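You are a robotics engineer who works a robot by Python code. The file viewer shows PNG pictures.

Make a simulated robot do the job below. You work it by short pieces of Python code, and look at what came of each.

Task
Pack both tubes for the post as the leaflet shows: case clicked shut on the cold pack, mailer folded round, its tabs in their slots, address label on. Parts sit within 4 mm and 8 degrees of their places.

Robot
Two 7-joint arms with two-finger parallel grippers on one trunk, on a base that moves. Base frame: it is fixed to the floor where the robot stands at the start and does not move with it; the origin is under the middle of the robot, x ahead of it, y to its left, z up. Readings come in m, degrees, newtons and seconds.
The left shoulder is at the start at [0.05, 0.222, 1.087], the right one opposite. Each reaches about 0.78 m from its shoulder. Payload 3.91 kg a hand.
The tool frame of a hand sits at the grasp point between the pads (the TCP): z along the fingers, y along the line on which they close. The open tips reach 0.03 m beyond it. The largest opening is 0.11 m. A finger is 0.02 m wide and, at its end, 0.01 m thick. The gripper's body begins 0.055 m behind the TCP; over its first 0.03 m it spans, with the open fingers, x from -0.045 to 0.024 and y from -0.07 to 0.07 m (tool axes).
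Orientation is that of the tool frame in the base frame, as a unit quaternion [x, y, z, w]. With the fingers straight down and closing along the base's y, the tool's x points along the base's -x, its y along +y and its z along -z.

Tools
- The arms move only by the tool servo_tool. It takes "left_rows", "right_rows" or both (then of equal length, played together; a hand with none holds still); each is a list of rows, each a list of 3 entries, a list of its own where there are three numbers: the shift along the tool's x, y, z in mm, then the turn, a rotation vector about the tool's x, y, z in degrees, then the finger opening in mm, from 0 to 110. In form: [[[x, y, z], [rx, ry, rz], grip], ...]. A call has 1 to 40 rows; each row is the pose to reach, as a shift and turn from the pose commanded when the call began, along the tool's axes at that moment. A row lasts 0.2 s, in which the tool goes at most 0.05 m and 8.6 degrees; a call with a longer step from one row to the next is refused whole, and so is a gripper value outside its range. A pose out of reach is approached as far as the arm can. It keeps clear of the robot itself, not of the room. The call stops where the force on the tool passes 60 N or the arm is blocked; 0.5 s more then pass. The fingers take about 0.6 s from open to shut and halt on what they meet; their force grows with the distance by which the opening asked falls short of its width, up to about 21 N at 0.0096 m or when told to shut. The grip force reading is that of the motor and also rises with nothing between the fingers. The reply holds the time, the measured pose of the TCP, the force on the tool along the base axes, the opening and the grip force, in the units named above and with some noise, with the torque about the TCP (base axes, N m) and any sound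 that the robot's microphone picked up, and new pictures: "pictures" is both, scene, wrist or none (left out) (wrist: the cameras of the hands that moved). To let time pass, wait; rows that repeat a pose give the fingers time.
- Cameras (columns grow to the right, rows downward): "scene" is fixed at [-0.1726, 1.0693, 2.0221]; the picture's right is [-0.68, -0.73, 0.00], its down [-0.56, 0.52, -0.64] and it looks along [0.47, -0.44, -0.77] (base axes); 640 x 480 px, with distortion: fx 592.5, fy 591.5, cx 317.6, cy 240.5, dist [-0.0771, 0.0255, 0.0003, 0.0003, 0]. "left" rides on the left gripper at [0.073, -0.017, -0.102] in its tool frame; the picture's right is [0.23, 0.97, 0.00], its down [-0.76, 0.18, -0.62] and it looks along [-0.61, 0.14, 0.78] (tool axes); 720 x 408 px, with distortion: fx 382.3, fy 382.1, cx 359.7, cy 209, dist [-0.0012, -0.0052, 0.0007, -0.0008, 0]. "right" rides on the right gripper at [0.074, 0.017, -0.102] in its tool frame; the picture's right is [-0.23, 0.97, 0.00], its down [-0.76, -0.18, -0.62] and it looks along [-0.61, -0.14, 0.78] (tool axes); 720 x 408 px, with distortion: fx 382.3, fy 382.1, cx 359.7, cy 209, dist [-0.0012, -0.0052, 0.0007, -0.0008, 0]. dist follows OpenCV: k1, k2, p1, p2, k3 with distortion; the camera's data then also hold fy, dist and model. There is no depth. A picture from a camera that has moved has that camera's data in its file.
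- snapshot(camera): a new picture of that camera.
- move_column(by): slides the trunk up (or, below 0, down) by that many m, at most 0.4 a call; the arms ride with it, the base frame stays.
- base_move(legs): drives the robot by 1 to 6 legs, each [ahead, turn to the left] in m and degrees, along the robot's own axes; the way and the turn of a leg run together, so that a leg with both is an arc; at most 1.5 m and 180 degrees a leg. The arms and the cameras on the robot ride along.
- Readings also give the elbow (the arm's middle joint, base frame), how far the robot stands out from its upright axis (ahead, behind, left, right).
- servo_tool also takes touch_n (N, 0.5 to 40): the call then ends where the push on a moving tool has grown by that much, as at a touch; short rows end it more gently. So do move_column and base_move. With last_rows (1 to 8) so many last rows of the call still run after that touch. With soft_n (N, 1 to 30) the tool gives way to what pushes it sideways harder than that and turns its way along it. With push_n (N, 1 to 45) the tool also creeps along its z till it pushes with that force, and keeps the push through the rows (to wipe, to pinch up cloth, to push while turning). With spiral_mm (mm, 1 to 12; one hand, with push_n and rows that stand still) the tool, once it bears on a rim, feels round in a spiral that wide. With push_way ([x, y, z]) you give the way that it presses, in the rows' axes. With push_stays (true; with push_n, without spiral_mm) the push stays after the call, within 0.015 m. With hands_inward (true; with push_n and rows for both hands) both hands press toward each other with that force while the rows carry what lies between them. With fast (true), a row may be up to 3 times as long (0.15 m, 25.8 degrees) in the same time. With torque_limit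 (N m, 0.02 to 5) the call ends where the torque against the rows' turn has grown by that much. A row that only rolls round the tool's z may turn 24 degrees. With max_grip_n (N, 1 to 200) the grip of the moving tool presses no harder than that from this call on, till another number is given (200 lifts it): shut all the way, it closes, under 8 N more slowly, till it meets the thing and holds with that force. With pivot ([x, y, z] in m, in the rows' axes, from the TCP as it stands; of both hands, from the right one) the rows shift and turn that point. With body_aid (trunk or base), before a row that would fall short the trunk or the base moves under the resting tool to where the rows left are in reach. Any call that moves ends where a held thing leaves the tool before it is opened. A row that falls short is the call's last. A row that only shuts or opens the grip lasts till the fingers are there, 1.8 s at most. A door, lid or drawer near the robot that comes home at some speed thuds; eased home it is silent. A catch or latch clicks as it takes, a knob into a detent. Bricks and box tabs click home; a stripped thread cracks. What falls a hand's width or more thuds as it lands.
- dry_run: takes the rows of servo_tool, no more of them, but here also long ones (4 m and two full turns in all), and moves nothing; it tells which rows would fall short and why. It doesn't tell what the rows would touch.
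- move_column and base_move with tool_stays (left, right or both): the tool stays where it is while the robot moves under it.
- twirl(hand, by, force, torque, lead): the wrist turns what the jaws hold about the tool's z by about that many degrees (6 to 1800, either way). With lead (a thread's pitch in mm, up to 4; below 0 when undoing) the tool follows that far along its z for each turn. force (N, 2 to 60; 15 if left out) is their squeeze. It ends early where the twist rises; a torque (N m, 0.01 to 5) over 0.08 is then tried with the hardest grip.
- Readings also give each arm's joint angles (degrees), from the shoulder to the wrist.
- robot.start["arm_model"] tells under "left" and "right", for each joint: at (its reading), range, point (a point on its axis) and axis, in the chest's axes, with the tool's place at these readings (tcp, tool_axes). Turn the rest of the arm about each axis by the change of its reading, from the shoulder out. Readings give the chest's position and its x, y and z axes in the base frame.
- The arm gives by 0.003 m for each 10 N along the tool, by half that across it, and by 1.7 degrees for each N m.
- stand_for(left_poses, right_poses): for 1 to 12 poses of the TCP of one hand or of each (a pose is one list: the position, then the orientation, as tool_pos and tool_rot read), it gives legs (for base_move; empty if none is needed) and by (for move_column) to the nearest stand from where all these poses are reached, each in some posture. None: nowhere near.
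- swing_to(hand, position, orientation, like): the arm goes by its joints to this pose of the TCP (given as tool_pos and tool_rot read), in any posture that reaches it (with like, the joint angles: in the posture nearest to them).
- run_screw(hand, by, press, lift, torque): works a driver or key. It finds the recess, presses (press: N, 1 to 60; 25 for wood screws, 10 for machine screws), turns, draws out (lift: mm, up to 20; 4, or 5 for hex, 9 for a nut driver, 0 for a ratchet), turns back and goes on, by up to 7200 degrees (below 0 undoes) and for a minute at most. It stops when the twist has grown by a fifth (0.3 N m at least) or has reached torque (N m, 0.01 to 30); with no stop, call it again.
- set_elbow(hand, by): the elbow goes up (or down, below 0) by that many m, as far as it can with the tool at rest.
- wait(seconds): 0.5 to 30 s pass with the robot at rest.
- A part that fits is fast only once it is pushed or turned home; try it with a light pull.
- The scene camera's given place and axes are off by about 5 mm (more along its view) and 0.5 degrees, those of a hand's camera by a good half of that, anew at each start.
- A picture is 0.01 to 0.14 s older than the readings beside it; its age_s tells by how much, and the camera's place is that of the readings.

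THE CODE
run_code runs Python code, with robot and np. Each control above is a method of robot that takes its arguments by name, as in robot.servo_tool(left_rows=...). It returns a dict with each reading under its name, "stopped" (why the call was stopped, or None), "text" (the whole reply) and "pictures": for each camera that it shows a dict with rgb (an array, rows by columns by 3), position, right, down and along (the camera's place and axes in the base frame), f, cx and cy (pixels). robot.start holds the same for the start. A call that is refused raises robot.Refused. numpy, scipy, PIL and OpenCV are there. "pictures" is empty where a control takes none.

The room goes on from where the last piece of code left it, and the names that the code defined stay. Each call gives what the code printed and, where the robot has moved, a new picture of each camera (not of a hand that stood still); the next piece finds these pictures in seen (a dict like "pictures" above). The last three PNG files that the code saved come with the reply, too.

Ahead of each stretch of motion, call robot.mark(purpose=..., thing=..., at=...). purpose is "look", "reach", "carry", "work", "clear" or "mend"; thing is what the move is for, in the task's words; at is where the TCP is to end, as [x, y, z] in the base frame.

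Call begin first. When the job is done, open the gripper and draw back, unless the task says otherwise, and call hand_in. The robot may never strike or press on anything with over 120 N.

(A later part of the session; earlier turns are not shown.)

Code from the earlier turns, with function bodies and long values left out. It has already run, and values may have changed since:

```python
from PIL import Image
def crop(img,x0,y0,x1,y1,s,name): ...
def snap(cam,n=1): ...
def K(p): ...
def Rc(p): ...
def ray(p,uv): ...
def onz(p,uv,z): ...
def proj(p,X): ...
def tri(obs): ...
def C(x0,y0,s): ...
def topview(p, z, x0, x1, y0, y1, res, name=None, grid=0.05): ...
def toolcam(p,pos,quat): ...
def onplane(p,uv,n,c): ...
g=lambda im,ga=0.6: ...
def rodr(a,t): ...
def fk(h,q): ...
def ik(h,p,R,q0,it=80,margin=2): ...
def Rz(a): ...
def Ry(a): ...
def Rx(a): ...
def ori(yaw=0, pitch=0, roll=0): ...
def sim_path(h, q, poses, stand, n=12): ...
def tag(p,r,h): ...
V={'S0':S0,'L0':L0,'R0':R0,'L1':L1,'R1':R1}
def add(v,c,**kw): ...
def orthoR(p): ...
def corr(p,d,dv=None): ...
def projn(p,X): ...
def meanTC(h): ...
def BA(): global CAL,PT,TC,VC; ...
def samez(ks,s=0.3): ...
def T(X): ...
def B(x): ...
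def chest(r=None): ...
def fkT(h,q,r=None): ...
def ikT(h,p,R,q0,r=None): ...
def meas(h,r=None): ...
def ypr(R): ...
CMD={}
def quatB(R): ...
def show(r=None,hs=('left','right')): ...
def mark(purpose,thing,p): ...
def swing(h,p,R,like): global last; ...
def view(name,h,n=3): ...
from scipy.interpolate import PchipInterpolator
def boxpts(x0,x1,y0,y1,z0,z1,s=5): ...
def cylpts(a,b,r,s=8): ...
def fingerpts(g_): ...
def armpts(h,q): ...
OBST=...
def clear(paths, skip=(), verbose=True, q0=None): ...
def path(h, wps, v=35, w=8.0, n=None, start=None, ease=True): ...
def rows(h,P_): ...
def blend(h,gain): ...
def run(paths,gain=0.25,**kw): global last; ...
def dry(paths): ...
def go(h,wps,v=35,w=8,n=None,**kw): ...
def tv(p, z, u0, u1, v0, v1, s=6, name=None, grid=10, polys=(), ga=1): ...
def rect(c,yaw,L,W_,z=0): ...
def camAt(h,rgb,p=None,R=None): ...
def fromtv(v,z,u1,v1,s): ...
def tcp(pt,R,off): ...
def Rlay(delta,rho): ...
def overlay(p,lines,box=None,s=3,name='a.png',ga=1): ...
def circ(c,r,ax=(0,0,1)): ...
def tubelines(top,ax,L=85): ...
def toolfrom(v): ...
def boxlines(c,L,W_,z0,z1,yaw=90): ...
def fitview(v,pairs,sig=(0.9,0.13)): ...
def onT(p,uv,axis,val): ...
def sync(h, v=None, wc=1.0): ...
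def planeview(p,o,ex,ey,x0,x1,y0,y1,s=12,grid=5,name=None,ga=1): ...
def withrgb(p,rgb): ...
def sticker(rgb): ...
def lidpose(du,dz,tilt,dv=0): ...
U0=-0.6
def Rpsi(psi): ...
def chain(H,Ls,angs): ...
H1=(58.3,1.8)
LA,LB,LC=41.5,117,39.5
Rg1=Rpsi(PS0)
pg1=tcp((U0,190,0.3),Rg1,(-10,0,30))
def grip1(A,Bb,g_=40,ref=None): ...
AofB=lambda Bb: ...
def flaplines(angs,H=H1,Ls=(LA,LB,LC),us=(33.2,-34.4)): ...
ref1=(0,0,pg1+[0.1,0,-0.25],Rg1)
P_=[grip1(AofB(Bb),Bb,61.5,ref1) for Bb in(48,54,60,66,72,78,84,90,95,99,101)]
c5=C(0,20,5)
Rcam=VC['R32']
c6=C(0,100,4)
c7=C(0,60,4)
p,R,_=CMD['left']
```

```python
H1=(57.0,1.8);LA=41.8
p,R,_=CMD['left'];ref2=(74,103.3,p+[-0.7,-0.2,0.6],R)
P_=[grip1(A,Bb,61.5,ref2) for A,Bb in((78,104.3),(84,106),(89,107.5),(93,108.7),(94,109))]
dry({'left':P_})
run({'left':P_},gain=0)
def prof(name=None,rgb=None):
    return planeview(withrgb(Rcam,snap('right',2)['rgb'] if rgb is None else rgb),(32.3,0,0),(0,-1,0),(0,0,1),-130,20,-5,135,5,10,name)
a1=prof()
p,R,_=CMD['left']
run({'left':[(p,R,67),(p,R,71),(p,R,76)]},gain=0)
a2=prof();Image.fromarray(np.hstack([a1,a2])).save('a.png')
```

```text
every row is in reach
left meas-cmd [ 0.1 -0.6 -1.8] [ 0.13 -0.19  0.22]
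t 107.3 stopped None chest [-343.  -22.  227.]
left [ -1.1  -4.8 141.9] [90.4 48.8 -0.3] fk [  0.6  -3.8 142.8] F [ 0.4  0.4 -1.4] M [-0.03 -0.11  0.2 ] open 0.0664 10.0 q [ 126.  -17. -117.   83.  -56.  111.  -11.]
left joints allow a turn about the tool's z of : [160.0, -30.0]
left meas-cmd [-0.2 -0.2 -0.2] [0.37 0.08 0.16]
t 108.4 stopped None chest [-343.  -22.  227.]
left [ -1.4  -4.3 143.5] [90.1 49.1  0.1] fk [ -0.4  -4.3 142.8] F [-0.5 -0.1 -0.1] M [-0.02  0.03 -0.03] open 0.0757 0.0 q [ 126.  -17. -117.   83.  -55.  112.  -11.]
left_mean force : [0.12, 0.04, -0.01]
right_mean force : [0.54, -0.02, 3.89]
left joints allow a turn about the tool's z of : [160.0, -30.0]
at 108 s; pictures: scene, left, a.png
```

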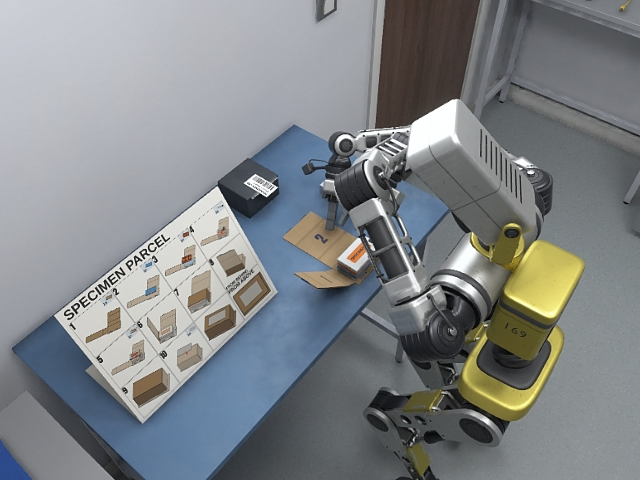

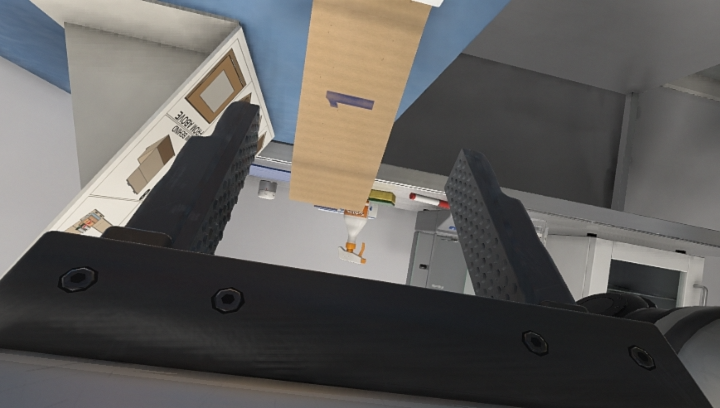

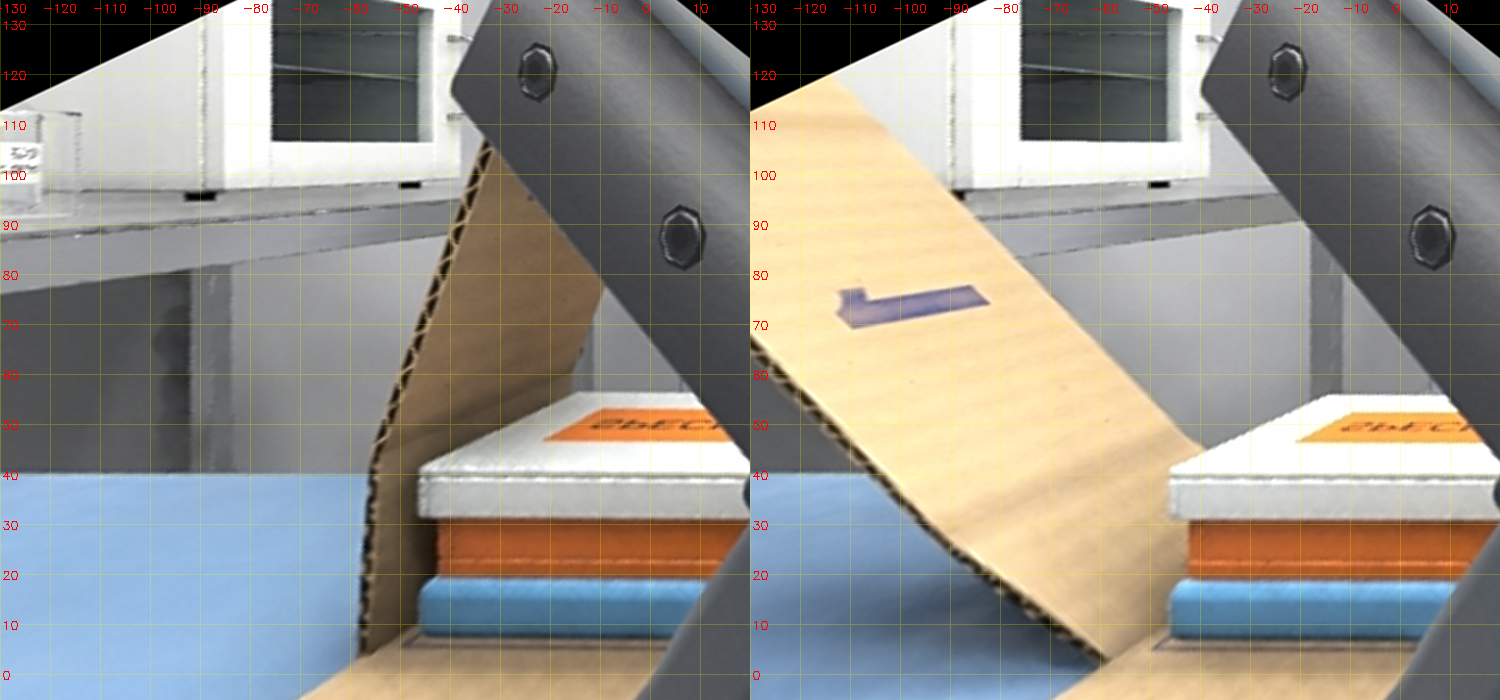

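```python
H1=(57.3,1.8);Anow,Bnow=37.3,44.6
def flappts(angs,H=None,Ls=None):
    c=chain(H or H1,Ls or (LA,LB,LC+3),angs);o=[]
    for a,b in zip(c,c[1:]):
        for s in np.linspace(0,1,int(np.linalg.norm(b-a)/3)+1):
            o+=[(u,*(a+(b-a)*s)) for u in np.linspace(-35,32.5,15)]
    return np.array(o)
U1=-1.2;PIV=np.array([10,0,10.]);DG=92
def hold1(A,Bb,psi,g_,d=DG):
    c=chain(H1,(LA,d),(A,Bb))[2];RR=Rpsi(psi);return (tcp((U1,*c),RR,PIV),RR,g_)
def back(pose,s):return (pose[0]-pose[1][:,2]*s,pose[1],pose[2])
OBST['flap']=flappts((Anow,Bnow,Bnow))
PL=path('left',[((U1,110,150),Rpsi(80),86),back(hold1(Anow,Bnow,35,86),26),back(hold1(Anow,Bnow,8,86),18),hold1(Anow,Bnow,3,82)])
q=clear({'left':PL});print(len(PL));dry({'left':PL})
del OBST['flap']
keys=np.array([(37.3,44.6,3),(52,80,38.4),(70,120,78.4),(80,142,82),(87,160,72),(89,168,62)])
def keypath(keys,n,f):
    d=np.r_[0,np.cumsum(np.abs(np.diff(keys,axis=0)).max(1))];I=PchipInterpolator(d,keys);wt=np.ones(n);wt[0]=.5;wt[-2]=.7;wt[-1]=.3
    return [f(*I(s)) for s in np.cumsum(wt)/wt.sum()*d[-1]]
F2=keypath(keys,24,lambda A,Bb,psi:hold1(A,Bb,psi,65.3))
q2=clear({'left':F2},q0=q);dry({'left':PL[::2]+PL[-1:]+F2})
```

```text
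{'l -ikerr': (-0.1, 9), 'l fing/flap': (7.2, 18), 'l body/table': (42.7, 18), 'l body/flap': (23.7, 11), 'l arm/table': (38.3, 18)} {'left': [84.0, 76.0, -111.0, 111.0, 1.0, 57.0, -116.0]}
19
every row is in reach
{'l -ikerr': (-0.2, 17), 'l fing/table': (38.2, 23), 'l fing/stack': (2.5, 23), 'l body/table': (49.8, 0)} {'left': [121.0, 25.0, -121.0, 120.0, -64.0, 36.0, -15.0]}
every row is in reach
at 108 s; pictures: scene
```

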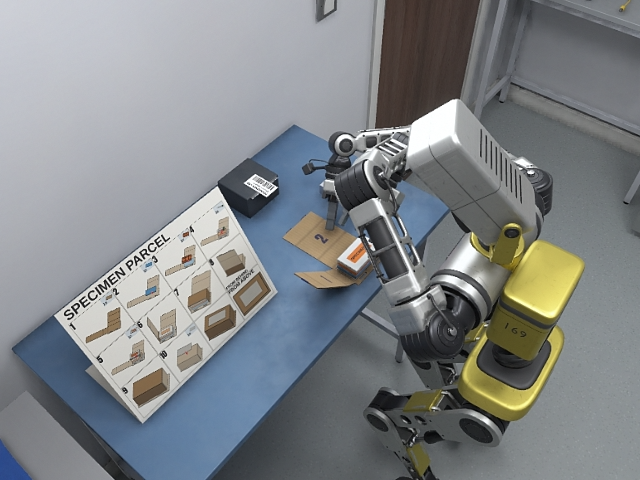

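```python
sync('left',None,2)
PIV=np.array([10,0,12.])
PL=path('left',[((U1,110,150),Rpsi(80),86),back(hold1(Anow,Bnow,35,86),26),back(hold1(Anow,Bnow,8,86),18),hold1(Anow,Bnow,3,80)])
mark('reach','flap 1 of the mailer',PL[-1][0])
run({'left':PL},gain=0);show(hs=['right'])
view('L26','left');sync('left','L26');view('R35','right')
overlay(withrgb(Rcam,V['R35']['rgb']),flaplines((Anow,Bnow,Bnow),H1,(LA,LB,LC),(32.4,-35)),(0,60,340,330),4,'a.png')
overlay(camAt('left',V['L26']['rgb']),flaplines((Anow,Bnow,Bnow),H1,(LA,LB,LC),(32.4,-35)),(150,0,570,300),3,'b.png',.8)
```

```text
sync left [ -1.   -4.2 143.4] [90.05 48.88  0.05]
left meas-cmd [ 0.3 -1.3  2.4] [0.06 0.18 0.19]
t 112.7 stopped None chest [-343.  -22.  227.]
left [ -0.9 167.3  84.8] [ 93.5 -86.9   3.3] fk [ -0.3 167.6  84.4] F [-0.1  0.1  0.7] M [ 0.01  0.02 -0.04] open 0.0797 0.0 q [  84.   76. -110.  111.    1.   57. -116.]
left joints allow a turn about the tool's z of : [60.0, -300.0]
t 112.7 stopped None chest [-343.  -22.  227.]
right [121.8 -50.1  33.5] [-155.3   -0.2  -37.9] fk [122.  -49.3  31.6] F [ 0.7 -0.4  4.6] M [0.03 0.01 0.  ] open 0.0 16.7 q [  75.   32.  -76.   83.  111.  -77. -156.]
left joints allow a turn about the tool's z of : [60.0, -300.0]
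sync left [ -0.9 167.5  84. ] [ 92.28 -86.96   2.17]
at 113 s; pictures: scene, left, a.png, b.png
```

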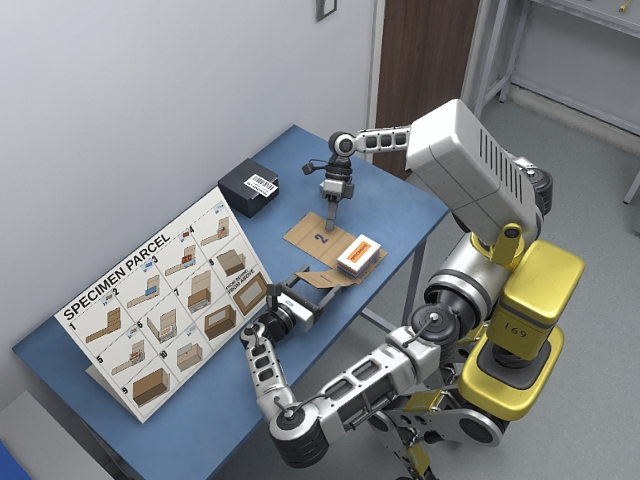

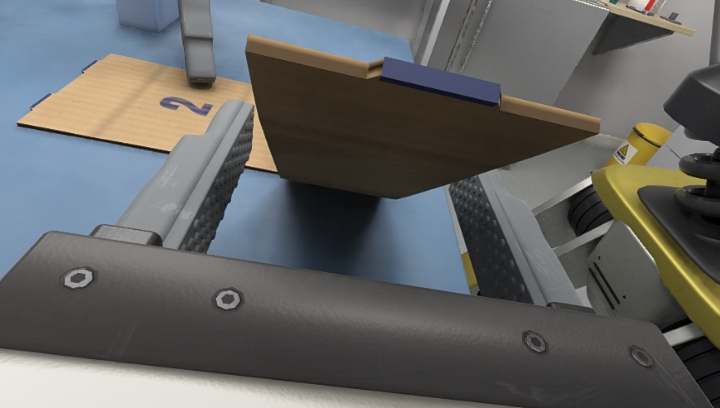

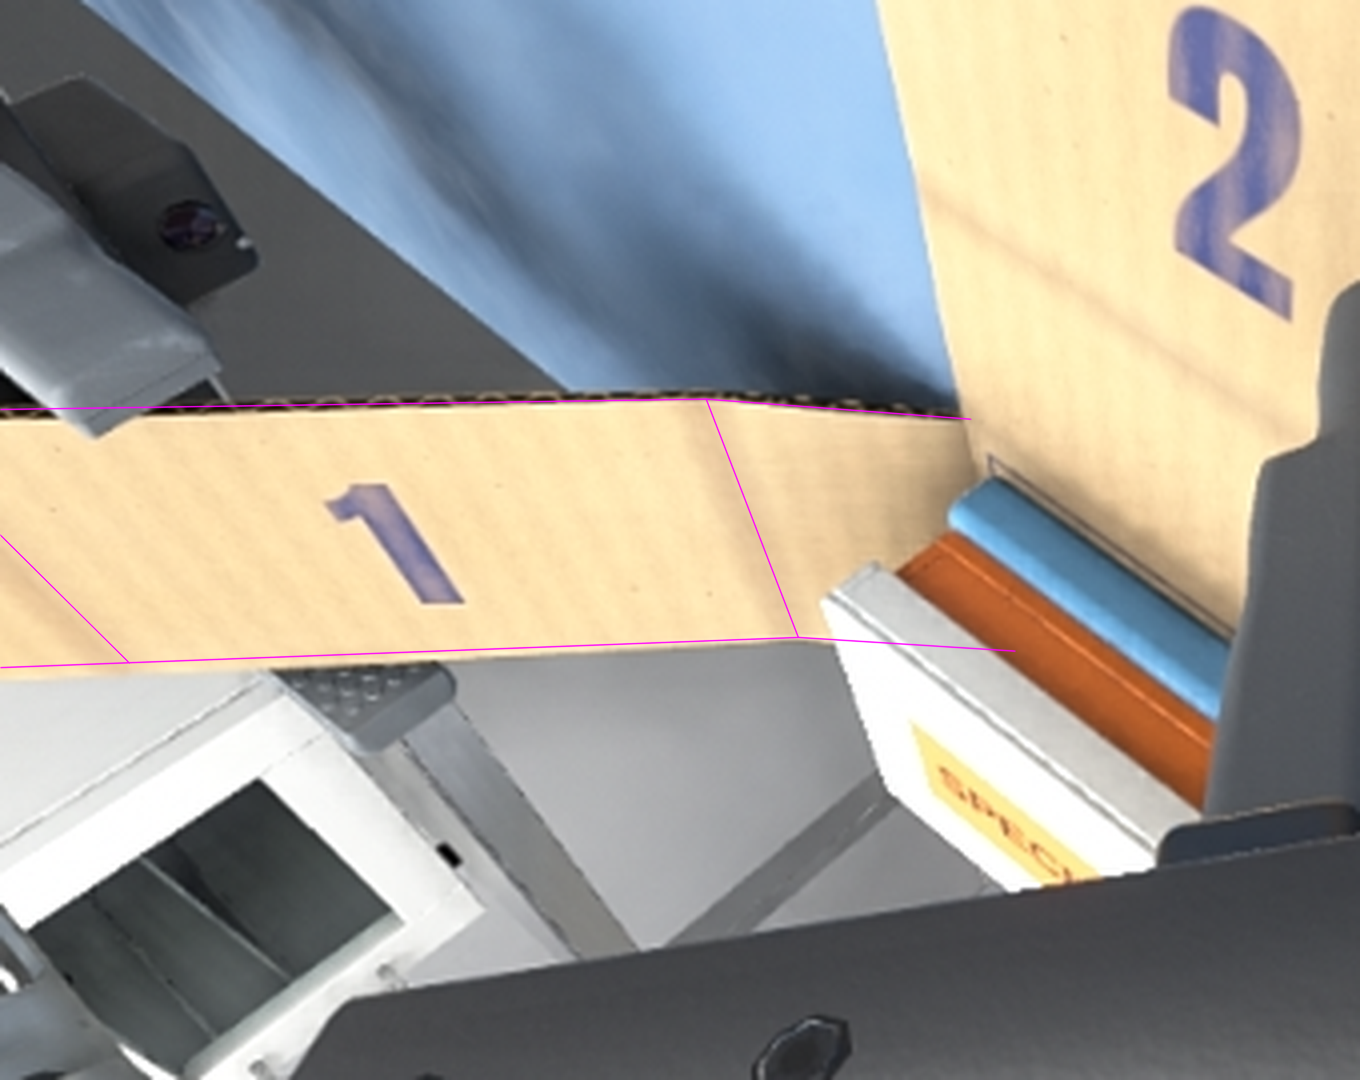

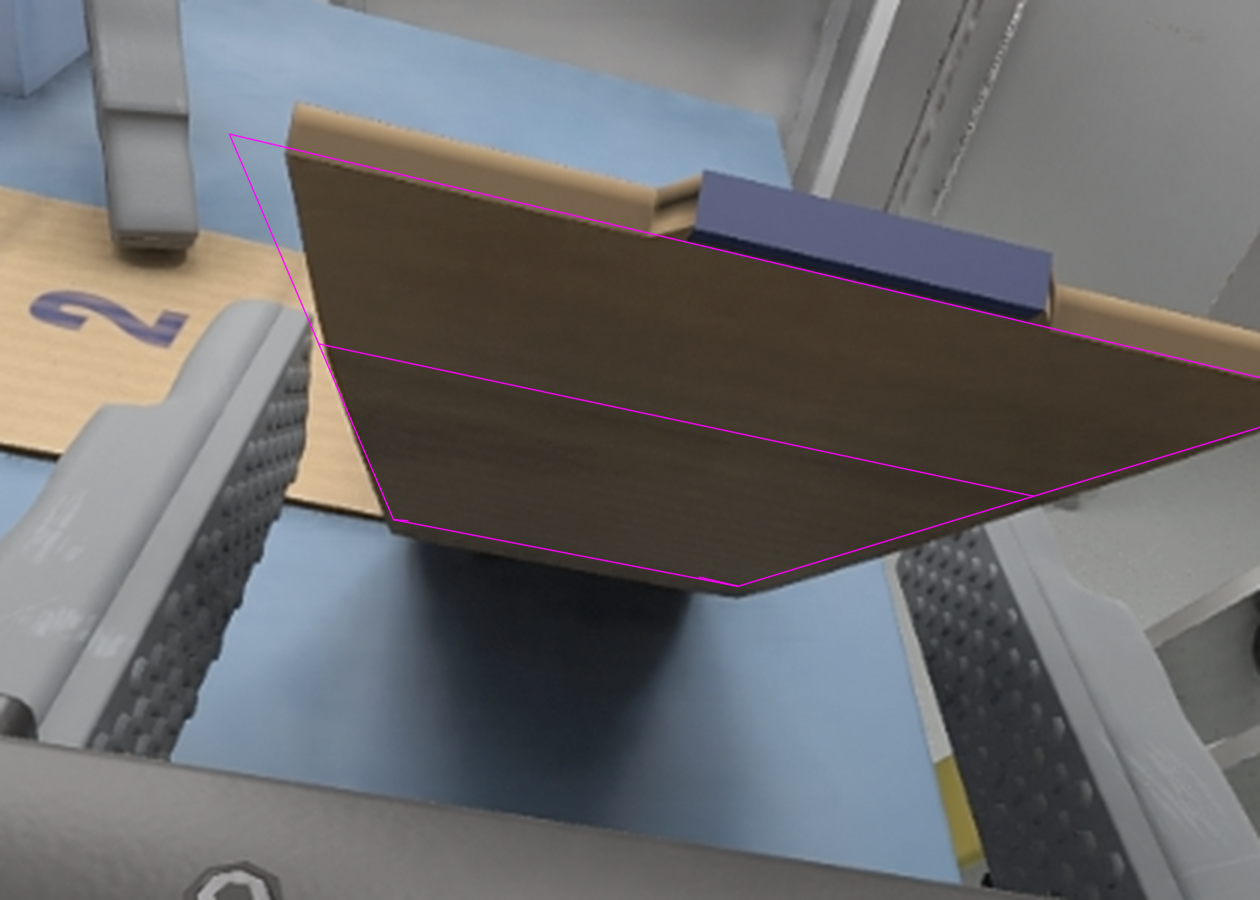

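```python
G1=64.8
mark('work','flap 1 of the mailer',hold1(90,177,62,G1)[0])
keys=np.array([(37.3,44.6,3),(52,80,38.4),(69,120,78.4),(77,138,82)])
F2=[hold1(Anow,Bnow,3,72),hold1(Anow,Bnow,3,G1),hold1(Anow,Bnow,3,G1)]+keypath(keys,17,lambda A,Bb,psi:hold1(A,Bb,psi,G1))
run({'left':F2},gain=0);show(hs=['right'])
view('L27','left')
prof('a.png')
overlay(camAt('left',V['L27']['rgb']),flaplines((77,138,138),H1,(LA,LB,LC),(32.4,-35)),(150,0,620,300),3,'b.png',.8)
```

```text
left meas-cmd [-0.   2.  -0.8] [-0.15 -0.22  0.14]
t 117.6 stopped None chest [-343.  -22.  228.]
left [ -1.2  11.9 113.8] [90.1 -8.1 -0.2] fk [ -0.   11.6 113.6] F [-0.8 -0.2  0.2] M [-0.03 -0.01 -0.02] open 0.0666 5.0 q [ 130.   20. -118.  114.  -56.   59.  -15.]
left joints allow a turn about the tool's z of : [170.0, -170.0]
t 117.6 stopped None chest [-343.  -22.  228.]
right [121.9 -50.2  33.6] [-155.3   -0.2  -37.9] fk [122.7 -49.9  32. ] F [0.9 0.6 1.9] M [ 0.03 -0.03  0.  ] open 0.0 16.7 q [  75.   32.  -76.   83.  111.  -77. -156.]
left joints allow a turn about the tool's z of : [170.0, -170.0]
at 118 s; pictures: scene, left, a.png, b.png
```

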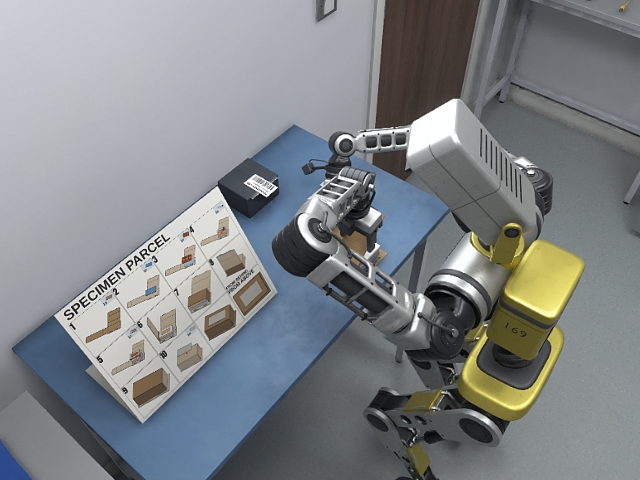

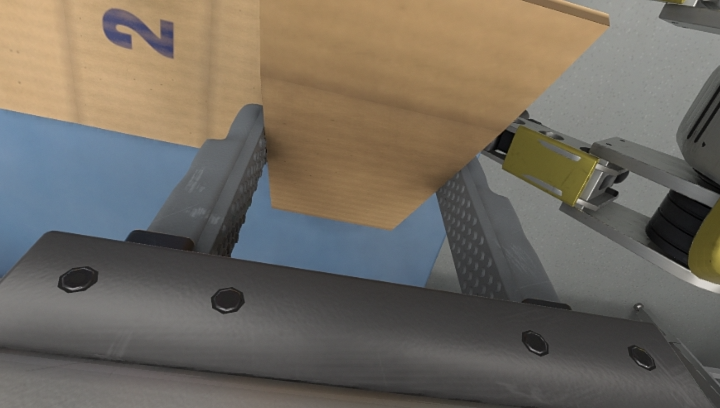

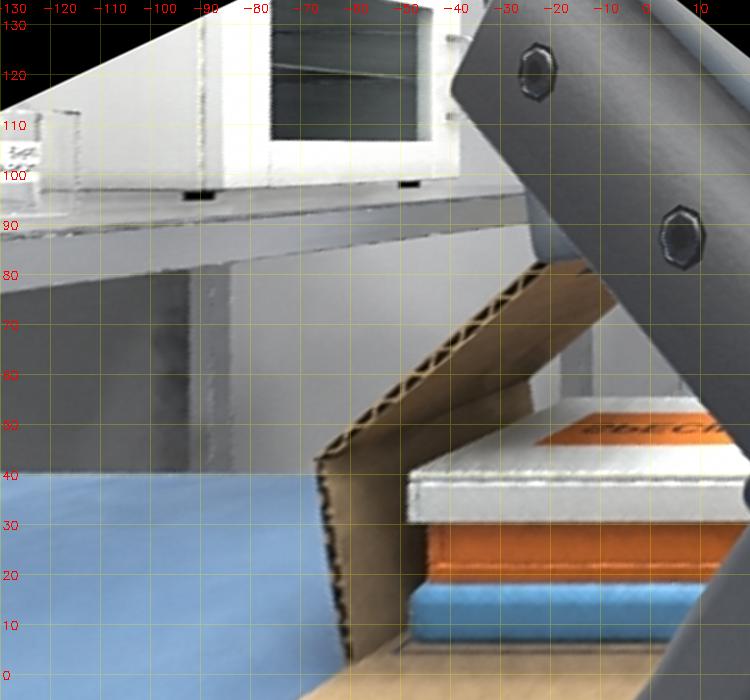

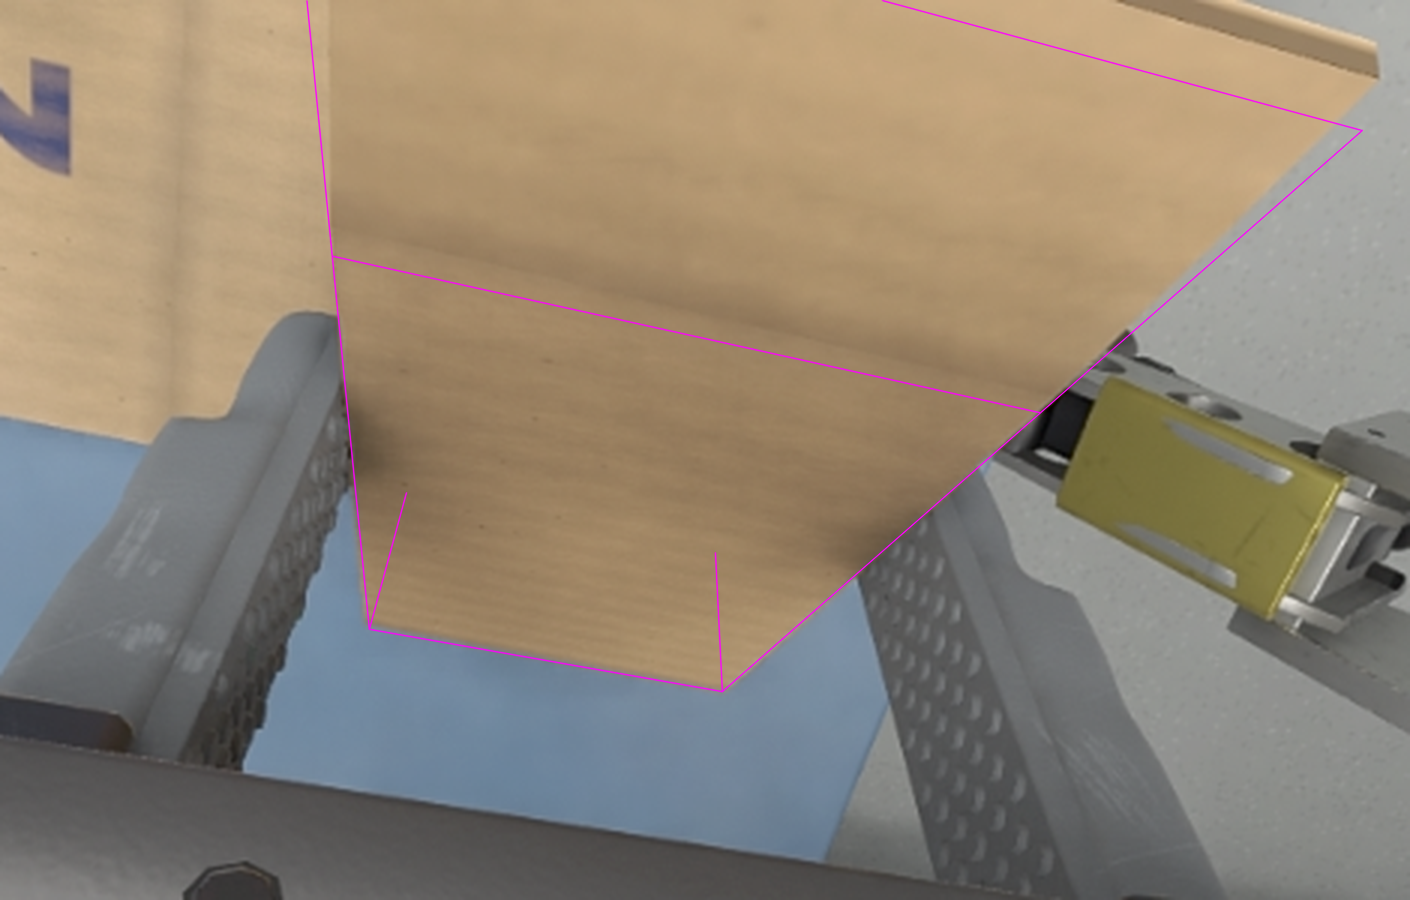

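```python
H1=(60.0,1.8)
keys=np.array([(81,138,82),(85,152,76),(88,163,68),(89,169,60)])
F2=keypath(keys,10,lambda A,Bb,psi:hold1(A,Bb,psi,G1))
pr,Rr,_=CMD['right']
run({'left':F2,'right':[(pr+[0,0,-1.2],Rr,0)]*len(F2)},gain=0)
view('L28','left')
prof('a.png')
overlay(camAt('left',V['L28']['rgb']),flaplines((89,169,169),H1,(LA,LB,LC),(32.4,-35)),(150,0,620,300),3,'b.png',.8)
```

```text
left meas-cmd [ 1.  -0.2 -0. ] [ 0.09 -0.01 -0.11]
right meas-cmd [-0.7  0.1  3.7] [ 0.34 -0.06 -0.08]
t 120.2 stopped None chest [-344.  -22.  229.]
left [ -0.2 -15.1  66.5] [ 89.9 -29.9  -0. ] fk [ -0.1 -15.1  66.8] F [ 1.   0.1 -0.3] M [-0.03 -0.08  0.08] open 0.0668 4.3 q [ 119.   28. -120.  120.  -66.   35.  -16.]
right [121.7 -50.4  33.3] [-155.3   -0.1  -38.3] fk [122.1 -50.4  32.8] F [1.1 0.1 5.9] M [ 0.08  0.01 -0.1 ] open 0.0 16.4 q [  75.   32.  -76.   83.  111.  -77. -156.]
left joints allow a turn about the tool's z of : [160.0, -250.0]
right joints allow a turn about the tool's z of : [350.0, -10.0]
at 120 s; pictures: scene, left, a.png, b.png
```

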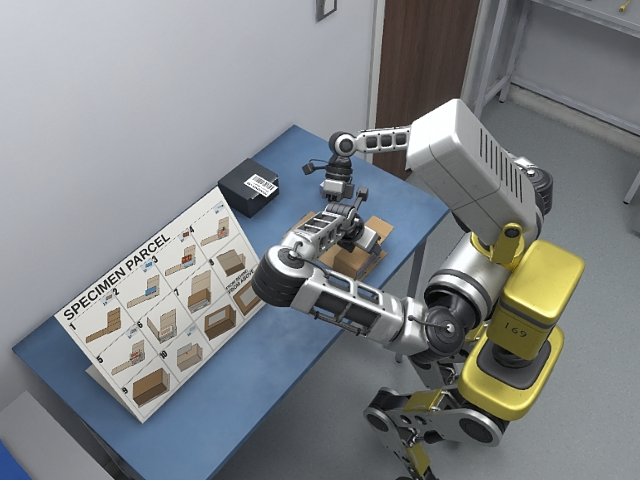

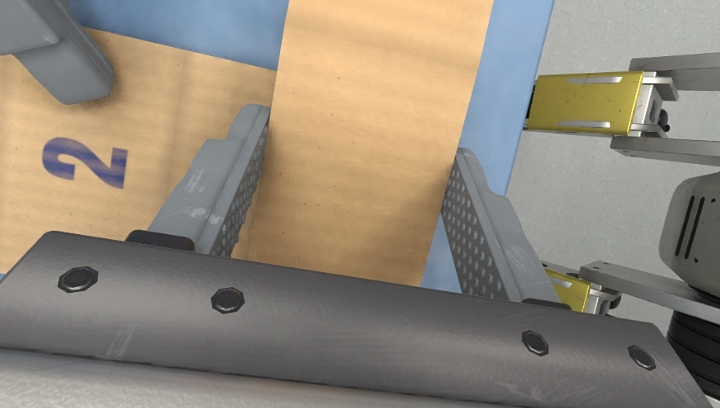

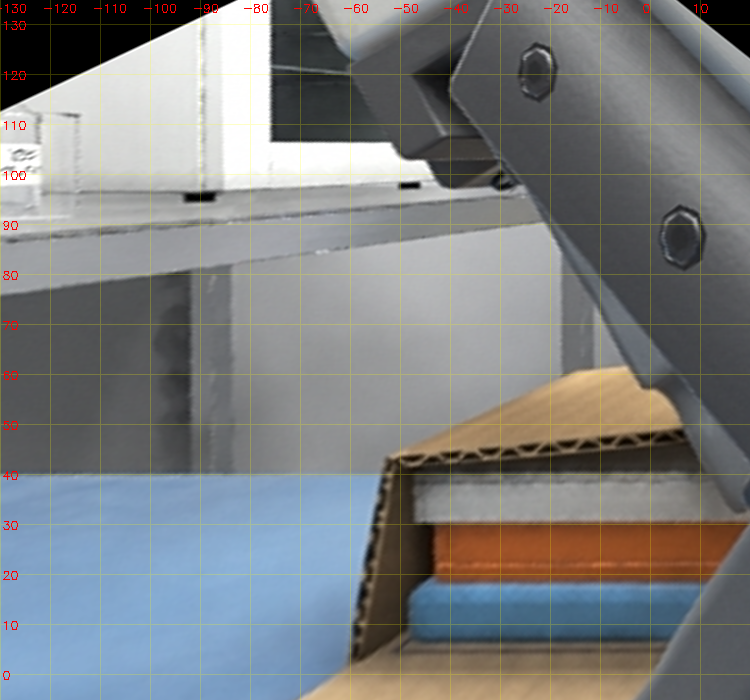

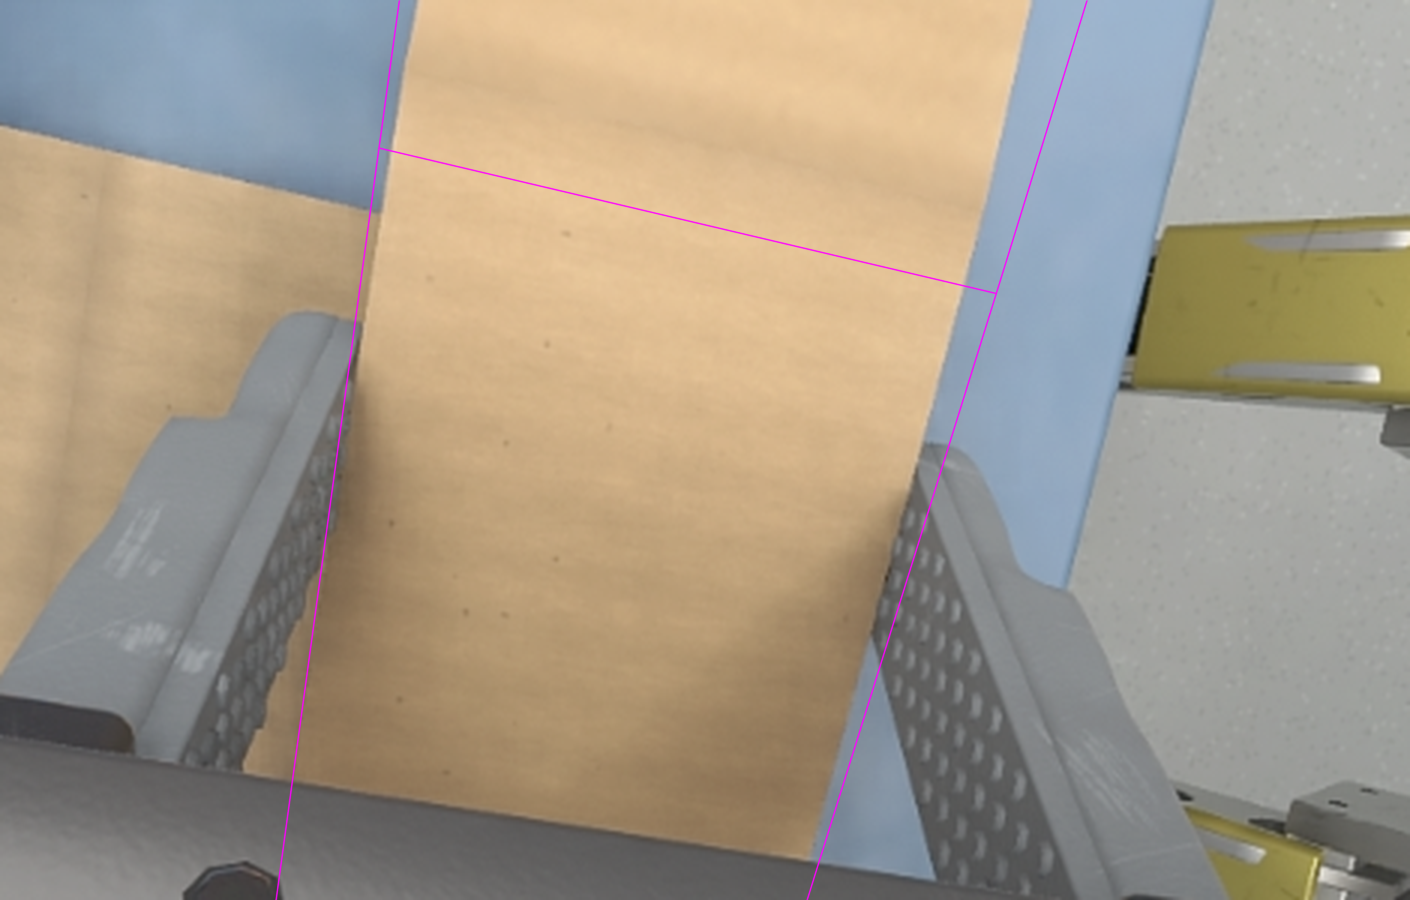

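```python
H1=(59.3,1.8);LA=41.5
p,R,_=CMD['left'];ref3=(99.9,174.3,p.copy(),R.copy())
Rc1=Rx(47)@ori(180)
def pushC(th,r,gap=0,H3=None,RR=Rc1,u=-7):
    H3=chain(H1,(LA,LB),(90,177))[2] if H3 is None else H3
    e=np.array([0,np.cos(np.radians(th)),np.sin(np.radians(th))]);n=np.array([0,e[2],-e[1]])  # outward normal
    sup=max(-(RR@np.array([0,y,0]))@n for y in(-10,10))
    tip=np.r_[u,H3]+e*r+n*(1.5+sup+gap)
    return (tcp(tip,RR,(0,0,30)),RR,0)
PL=[grip1(99.9,174.3,55,ref3)]+[grip1(A,Bb,55,ref3) for A,Bb in((98.5,174.6),(95,175.6),(91.5,176.6),(90,177))]
pr,Rr,_=CMD['right']
PR=path('right',[(pr+[0,-8,28],Rr,0),(pushC(177,24,20)[0]+[45,-5,0],Rz(8)@Rc1,0),pushC(177,24,4)],v=28)
n0=len(PL);PR=[(pr,Rr,0)]*n0+PR;PL=PL+[PL[-1]]*(len(PR)-n0)
OBST['flap']=flappts((90,177,177))
q=clear({'left':PL,'right':PR});del OBST['flap']
FC=[pushC(th,r) for th,r in zip(np.linspace(177,268,12),np.linspace(24,31,12))]
clear({'left':[PL[-1]]*12,'right':FC},q0=q)
dry({'left':PL+[PL[-1]]*12,'right':PR+FC})
```

```text
{'l -ikerr': (-0.0, 13), 'l fing/table': (35.2, 4), 'l fing/stack': (0.2, 4), 'l fing/flap': (1.2, 0), 'l body/flap': (47.9, 0), 'r -ikerr': (-0.2, 5), 'r fing/table': (2.3, 0), 'r fing/stack': (39.4, 13), 'r fing/flap': (5.5, 13), 'r body/table': (40.9, 0), 'r body/rack': (19.6, 4)} {'left': [120.0, 27.0, -121.0, 120.0, -66.0, 37.0, -15.0], 'right': [71.0, 65.0, -72.0, 131.0, 105.0, -53.0, -119.0]}
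{'l -ikerr': (-0.0, 11), 'l fing/table': (35.2, 0), 'l fing/stack': (0.2, 0), 'r -ikerr': (-0.1, 1), 'r fing/table': (13.9, 11), 'r fing/stack': (8.9, 11), 'r body/table': (38.2, 11), 'hands': (34.6, 11)} {'left': [120.0, 27.0, -121.0, 120.0, -66.0, 37.0, -15.0], 'right': [66.0, 62.0, -77.0, 130.0, 97.0, -48.0, -119.0]}
every row is in reach
at 120 s; pictures: scene
```

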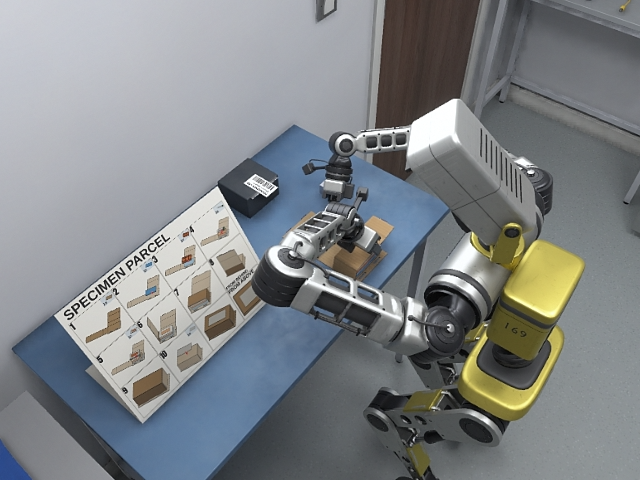

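```python
run({'left':PL[:n0]},gain=0);show(hs=['right'])
view('L29','left')
planeview(withrgb(Rcam,snap('right',3)['rgb']),(32.3,0,0),(0,-1,0),(0,0,1),-75,20,-5,65,12,5,'a.png')
```

```text
left meas-cmd [-0.6  0.8  0. ] [ 0.13 -0.28 -0.09]
t 121.7 stopped None chest [-344.  -22.  229.]
left [-1.8 -8.  64. ] [ 89.8 -27.2  -0.3] fk [ 0.1 -8.4 64.4] F [-1.3 -0.   2.9] M [ 0.15 -0.13 -0.01] open 0.066 20.1 q [ 120.   27. -121.  120.  -66.   37.  -15.]
left joints allow a turn about the tool's z of : [160.0, -240.0]
t 121.7 stopped None chest [-344.  -22.  229.]
right [121.6 -50.4  33.3] [-155.3   -0.1  -38.3] fk [122.  -50.5  32.8] F [1.6 1.3 5.6] M [ 0.09 -0.01  0.  ] open 0.0 16.4 q [  75.   32.  -76.   83.  111.  -77. -156.]
left joints allow a turn about the tool's z of : [160.0, -240.0]
at 122 s; pictures: scene, left, a.png
```

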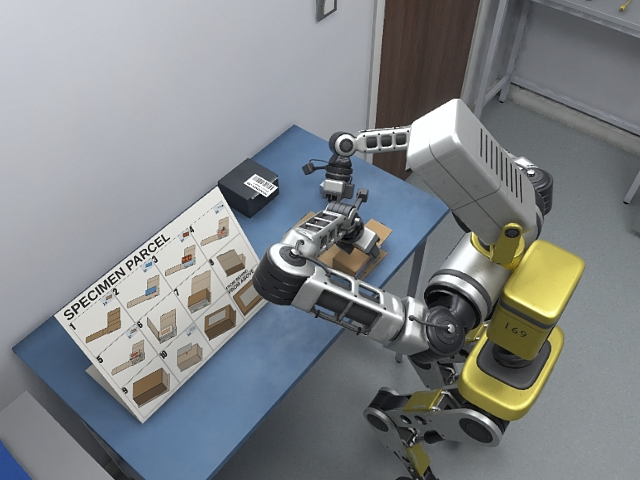

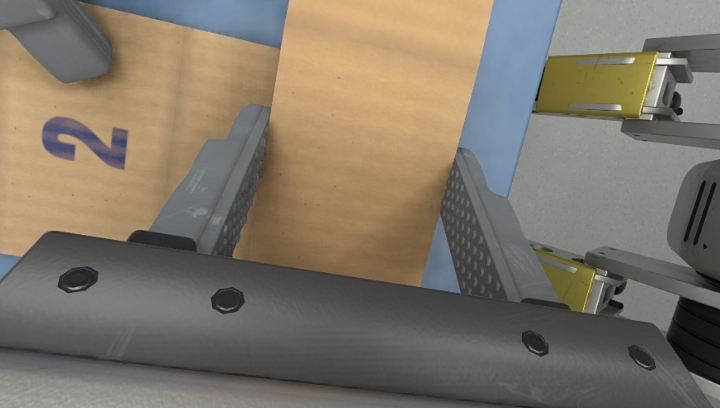

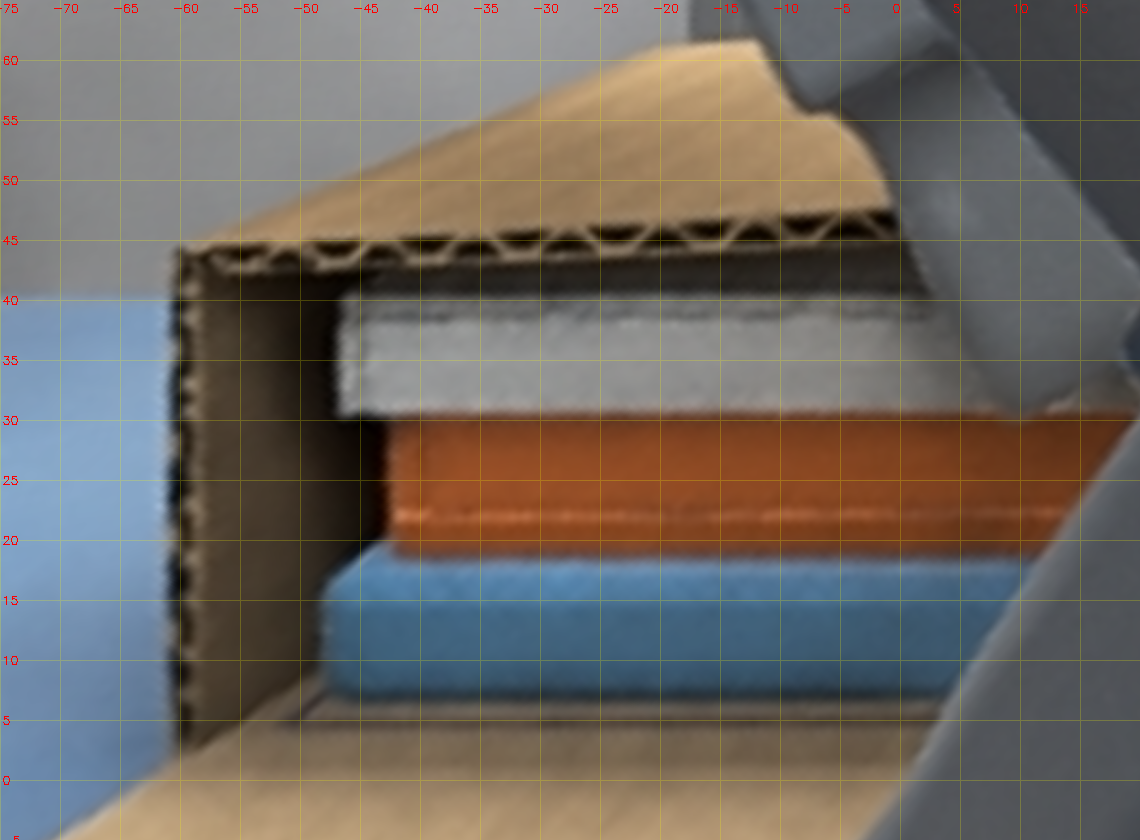

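```python
mark('reach','end of flap 1',PR[-1][0])
run({'right':PR[n0:]},gain=0)
view('R36','right');sync('right','R36');view('L30','left')
overlay(camAt('right',V['R36']['rgb']),flaplines((90,177,177),H1,(LA,LB,LC),(32.4,-35)),(150,0,620,300),3,'a.png')
show(hs=['left'])
```

```text
right meas-cmd [-2.2  1.3 -2.7] [-0.11 -0.28 -0.12]
t 123.9 stopped None chest [-344.  -22.  229.]
right [  -9.2 -101.4   81.6] [179.9  -0.3 -46.9] fk [  -8.3 -102.2   83.3] F [-0.3 -1.  -0.1] M [-0.02 -0.03  0.01] open 0.0 16.3 q [  70.   65.  -71.  132.  104.  -53. -119.]
right joints allow a turn about the tool's z of : [320.0, -50.0]
sync right [  -8.1 -102.2   82.7] [179.96  -0.2  -46.94]
t 123.9 stopped None chest [-344.  -22.  229.]
left [-1.5 -8.  63.8] [ 89.8 -27.   -0.3] fk [ 0.5 -8.5 64.6] F [-0.9 -0.8  3.4] M [ 0.14 -0.13  0.04] open 0.066 20.0 q [ 121.   26. -122.  120.  -65.   36.  -16.]
right joints allow a turn about the tool's z of : [320.0, -50.0]
at 124 s; pictures: scene, right, a.png
```

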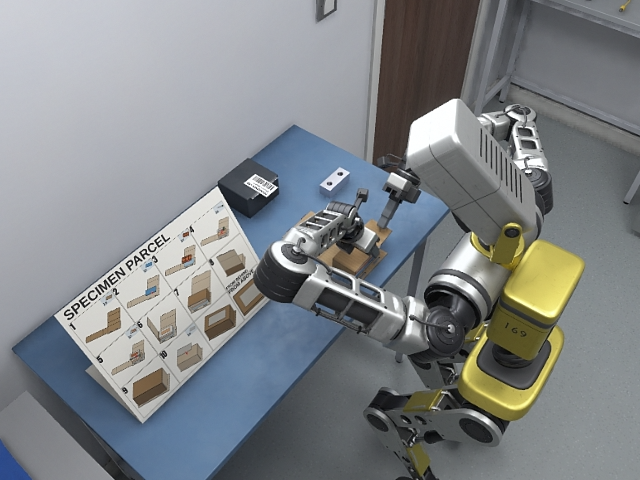

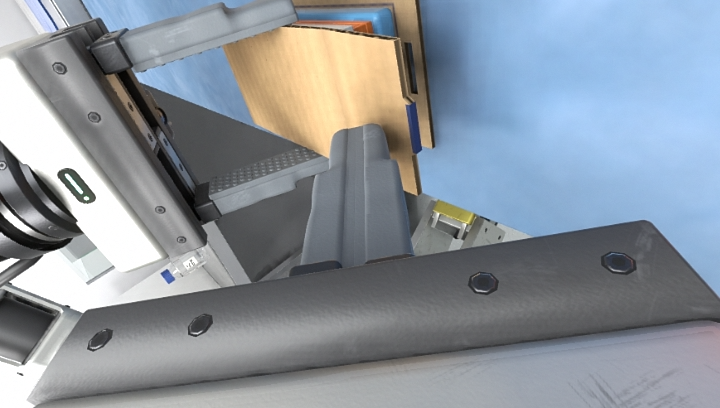

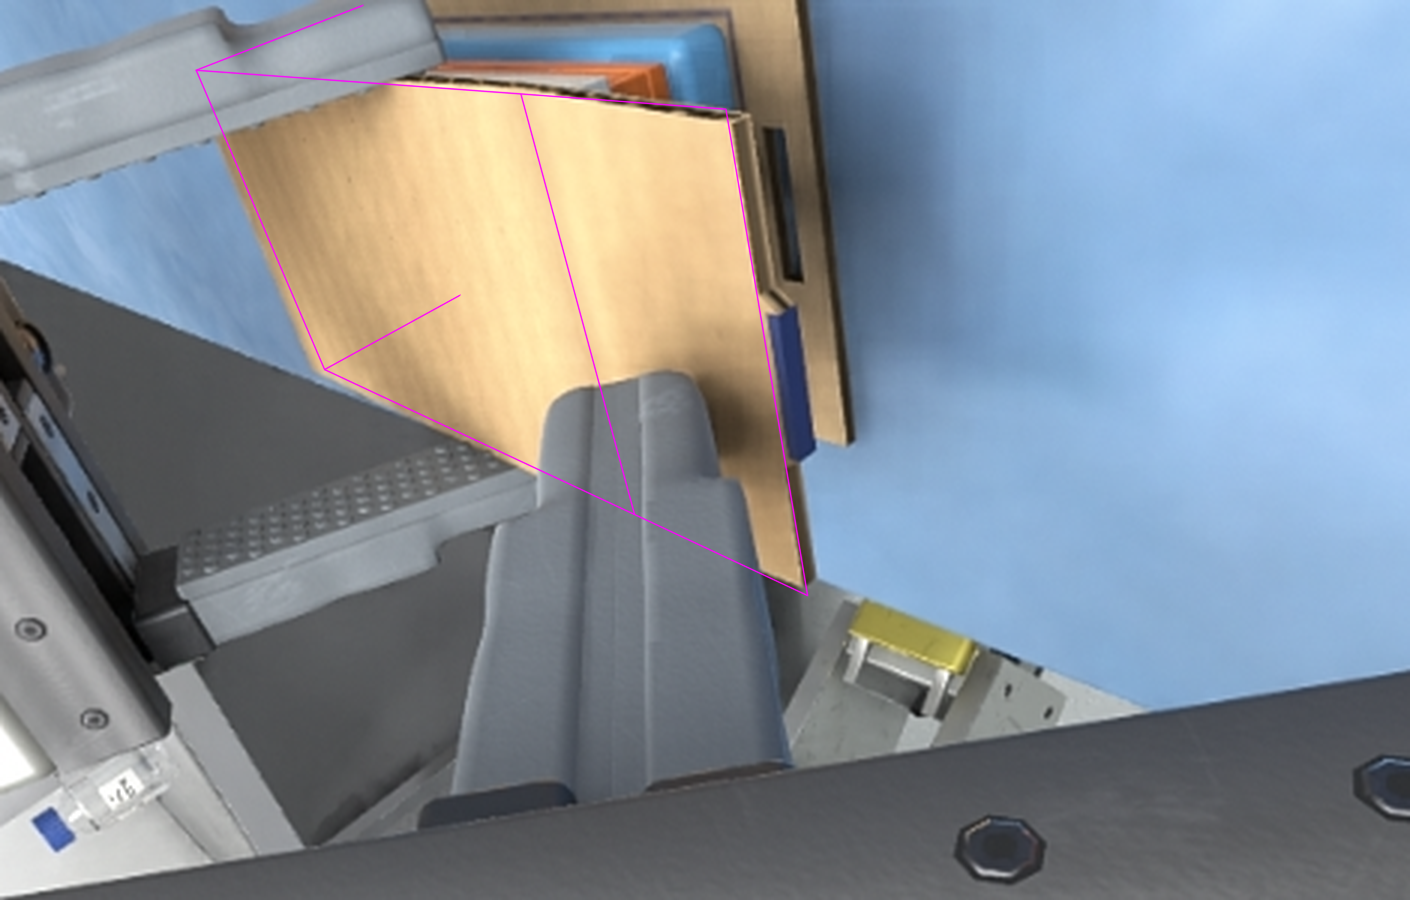

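```python
ths=[177,186,197,208,219,230,240,249,256,261,263]
FC=[pushC(th,np.interp(th,[177,268],[24,31])) for th in ths]
mark('work','end of flap 1',FC[-1][0])
run({'right':FC},gain=0);show(hs=['left'])
view('R37','right');view('L31','left')
overlay(VC['R37'],[],(250,0,500,190),5.5,'a.png')
overlay(VC['L31'],[],None,1.5,'b.png')
```

```text
right meas-cmd [ 1.5 -2.1  2.1] [ 0.16 -0.04 -0.13]
t 126.4 stopped None chest [-343.  -22.  228.]
right [ -5.5 -92.7  42.5] [179.9  -0.  -47.2] fk [ -5.8 -91.6  41.8] F [-0.3 -1.6  2.9] M [ 0.09  0.06 -0.03] open 0.0 15.9 q [  67.   63.  -77.  130.   99.  -48. -120.]
right joints allow a turn about the tool's z of : [290.0, -50.0]
t 126.4 stopped None chest [-343.  -22.  228.]
left [ 0.3 -9.1 63. ] [ 89.8 -27.   -0.2] fk [-0.  -7.9 62.2] F [ 0.8  1.5 -2.3] M [ 0.22 -0.1  -0.05] open 0.066 20.6 q [ 120.   26. -122.  120.  -65.   36.  -16.]
right joints allow a turn about the tool's z of : [290.0, -50.0]
at 126 s; pictures: scene, right, a.png, b.png
```

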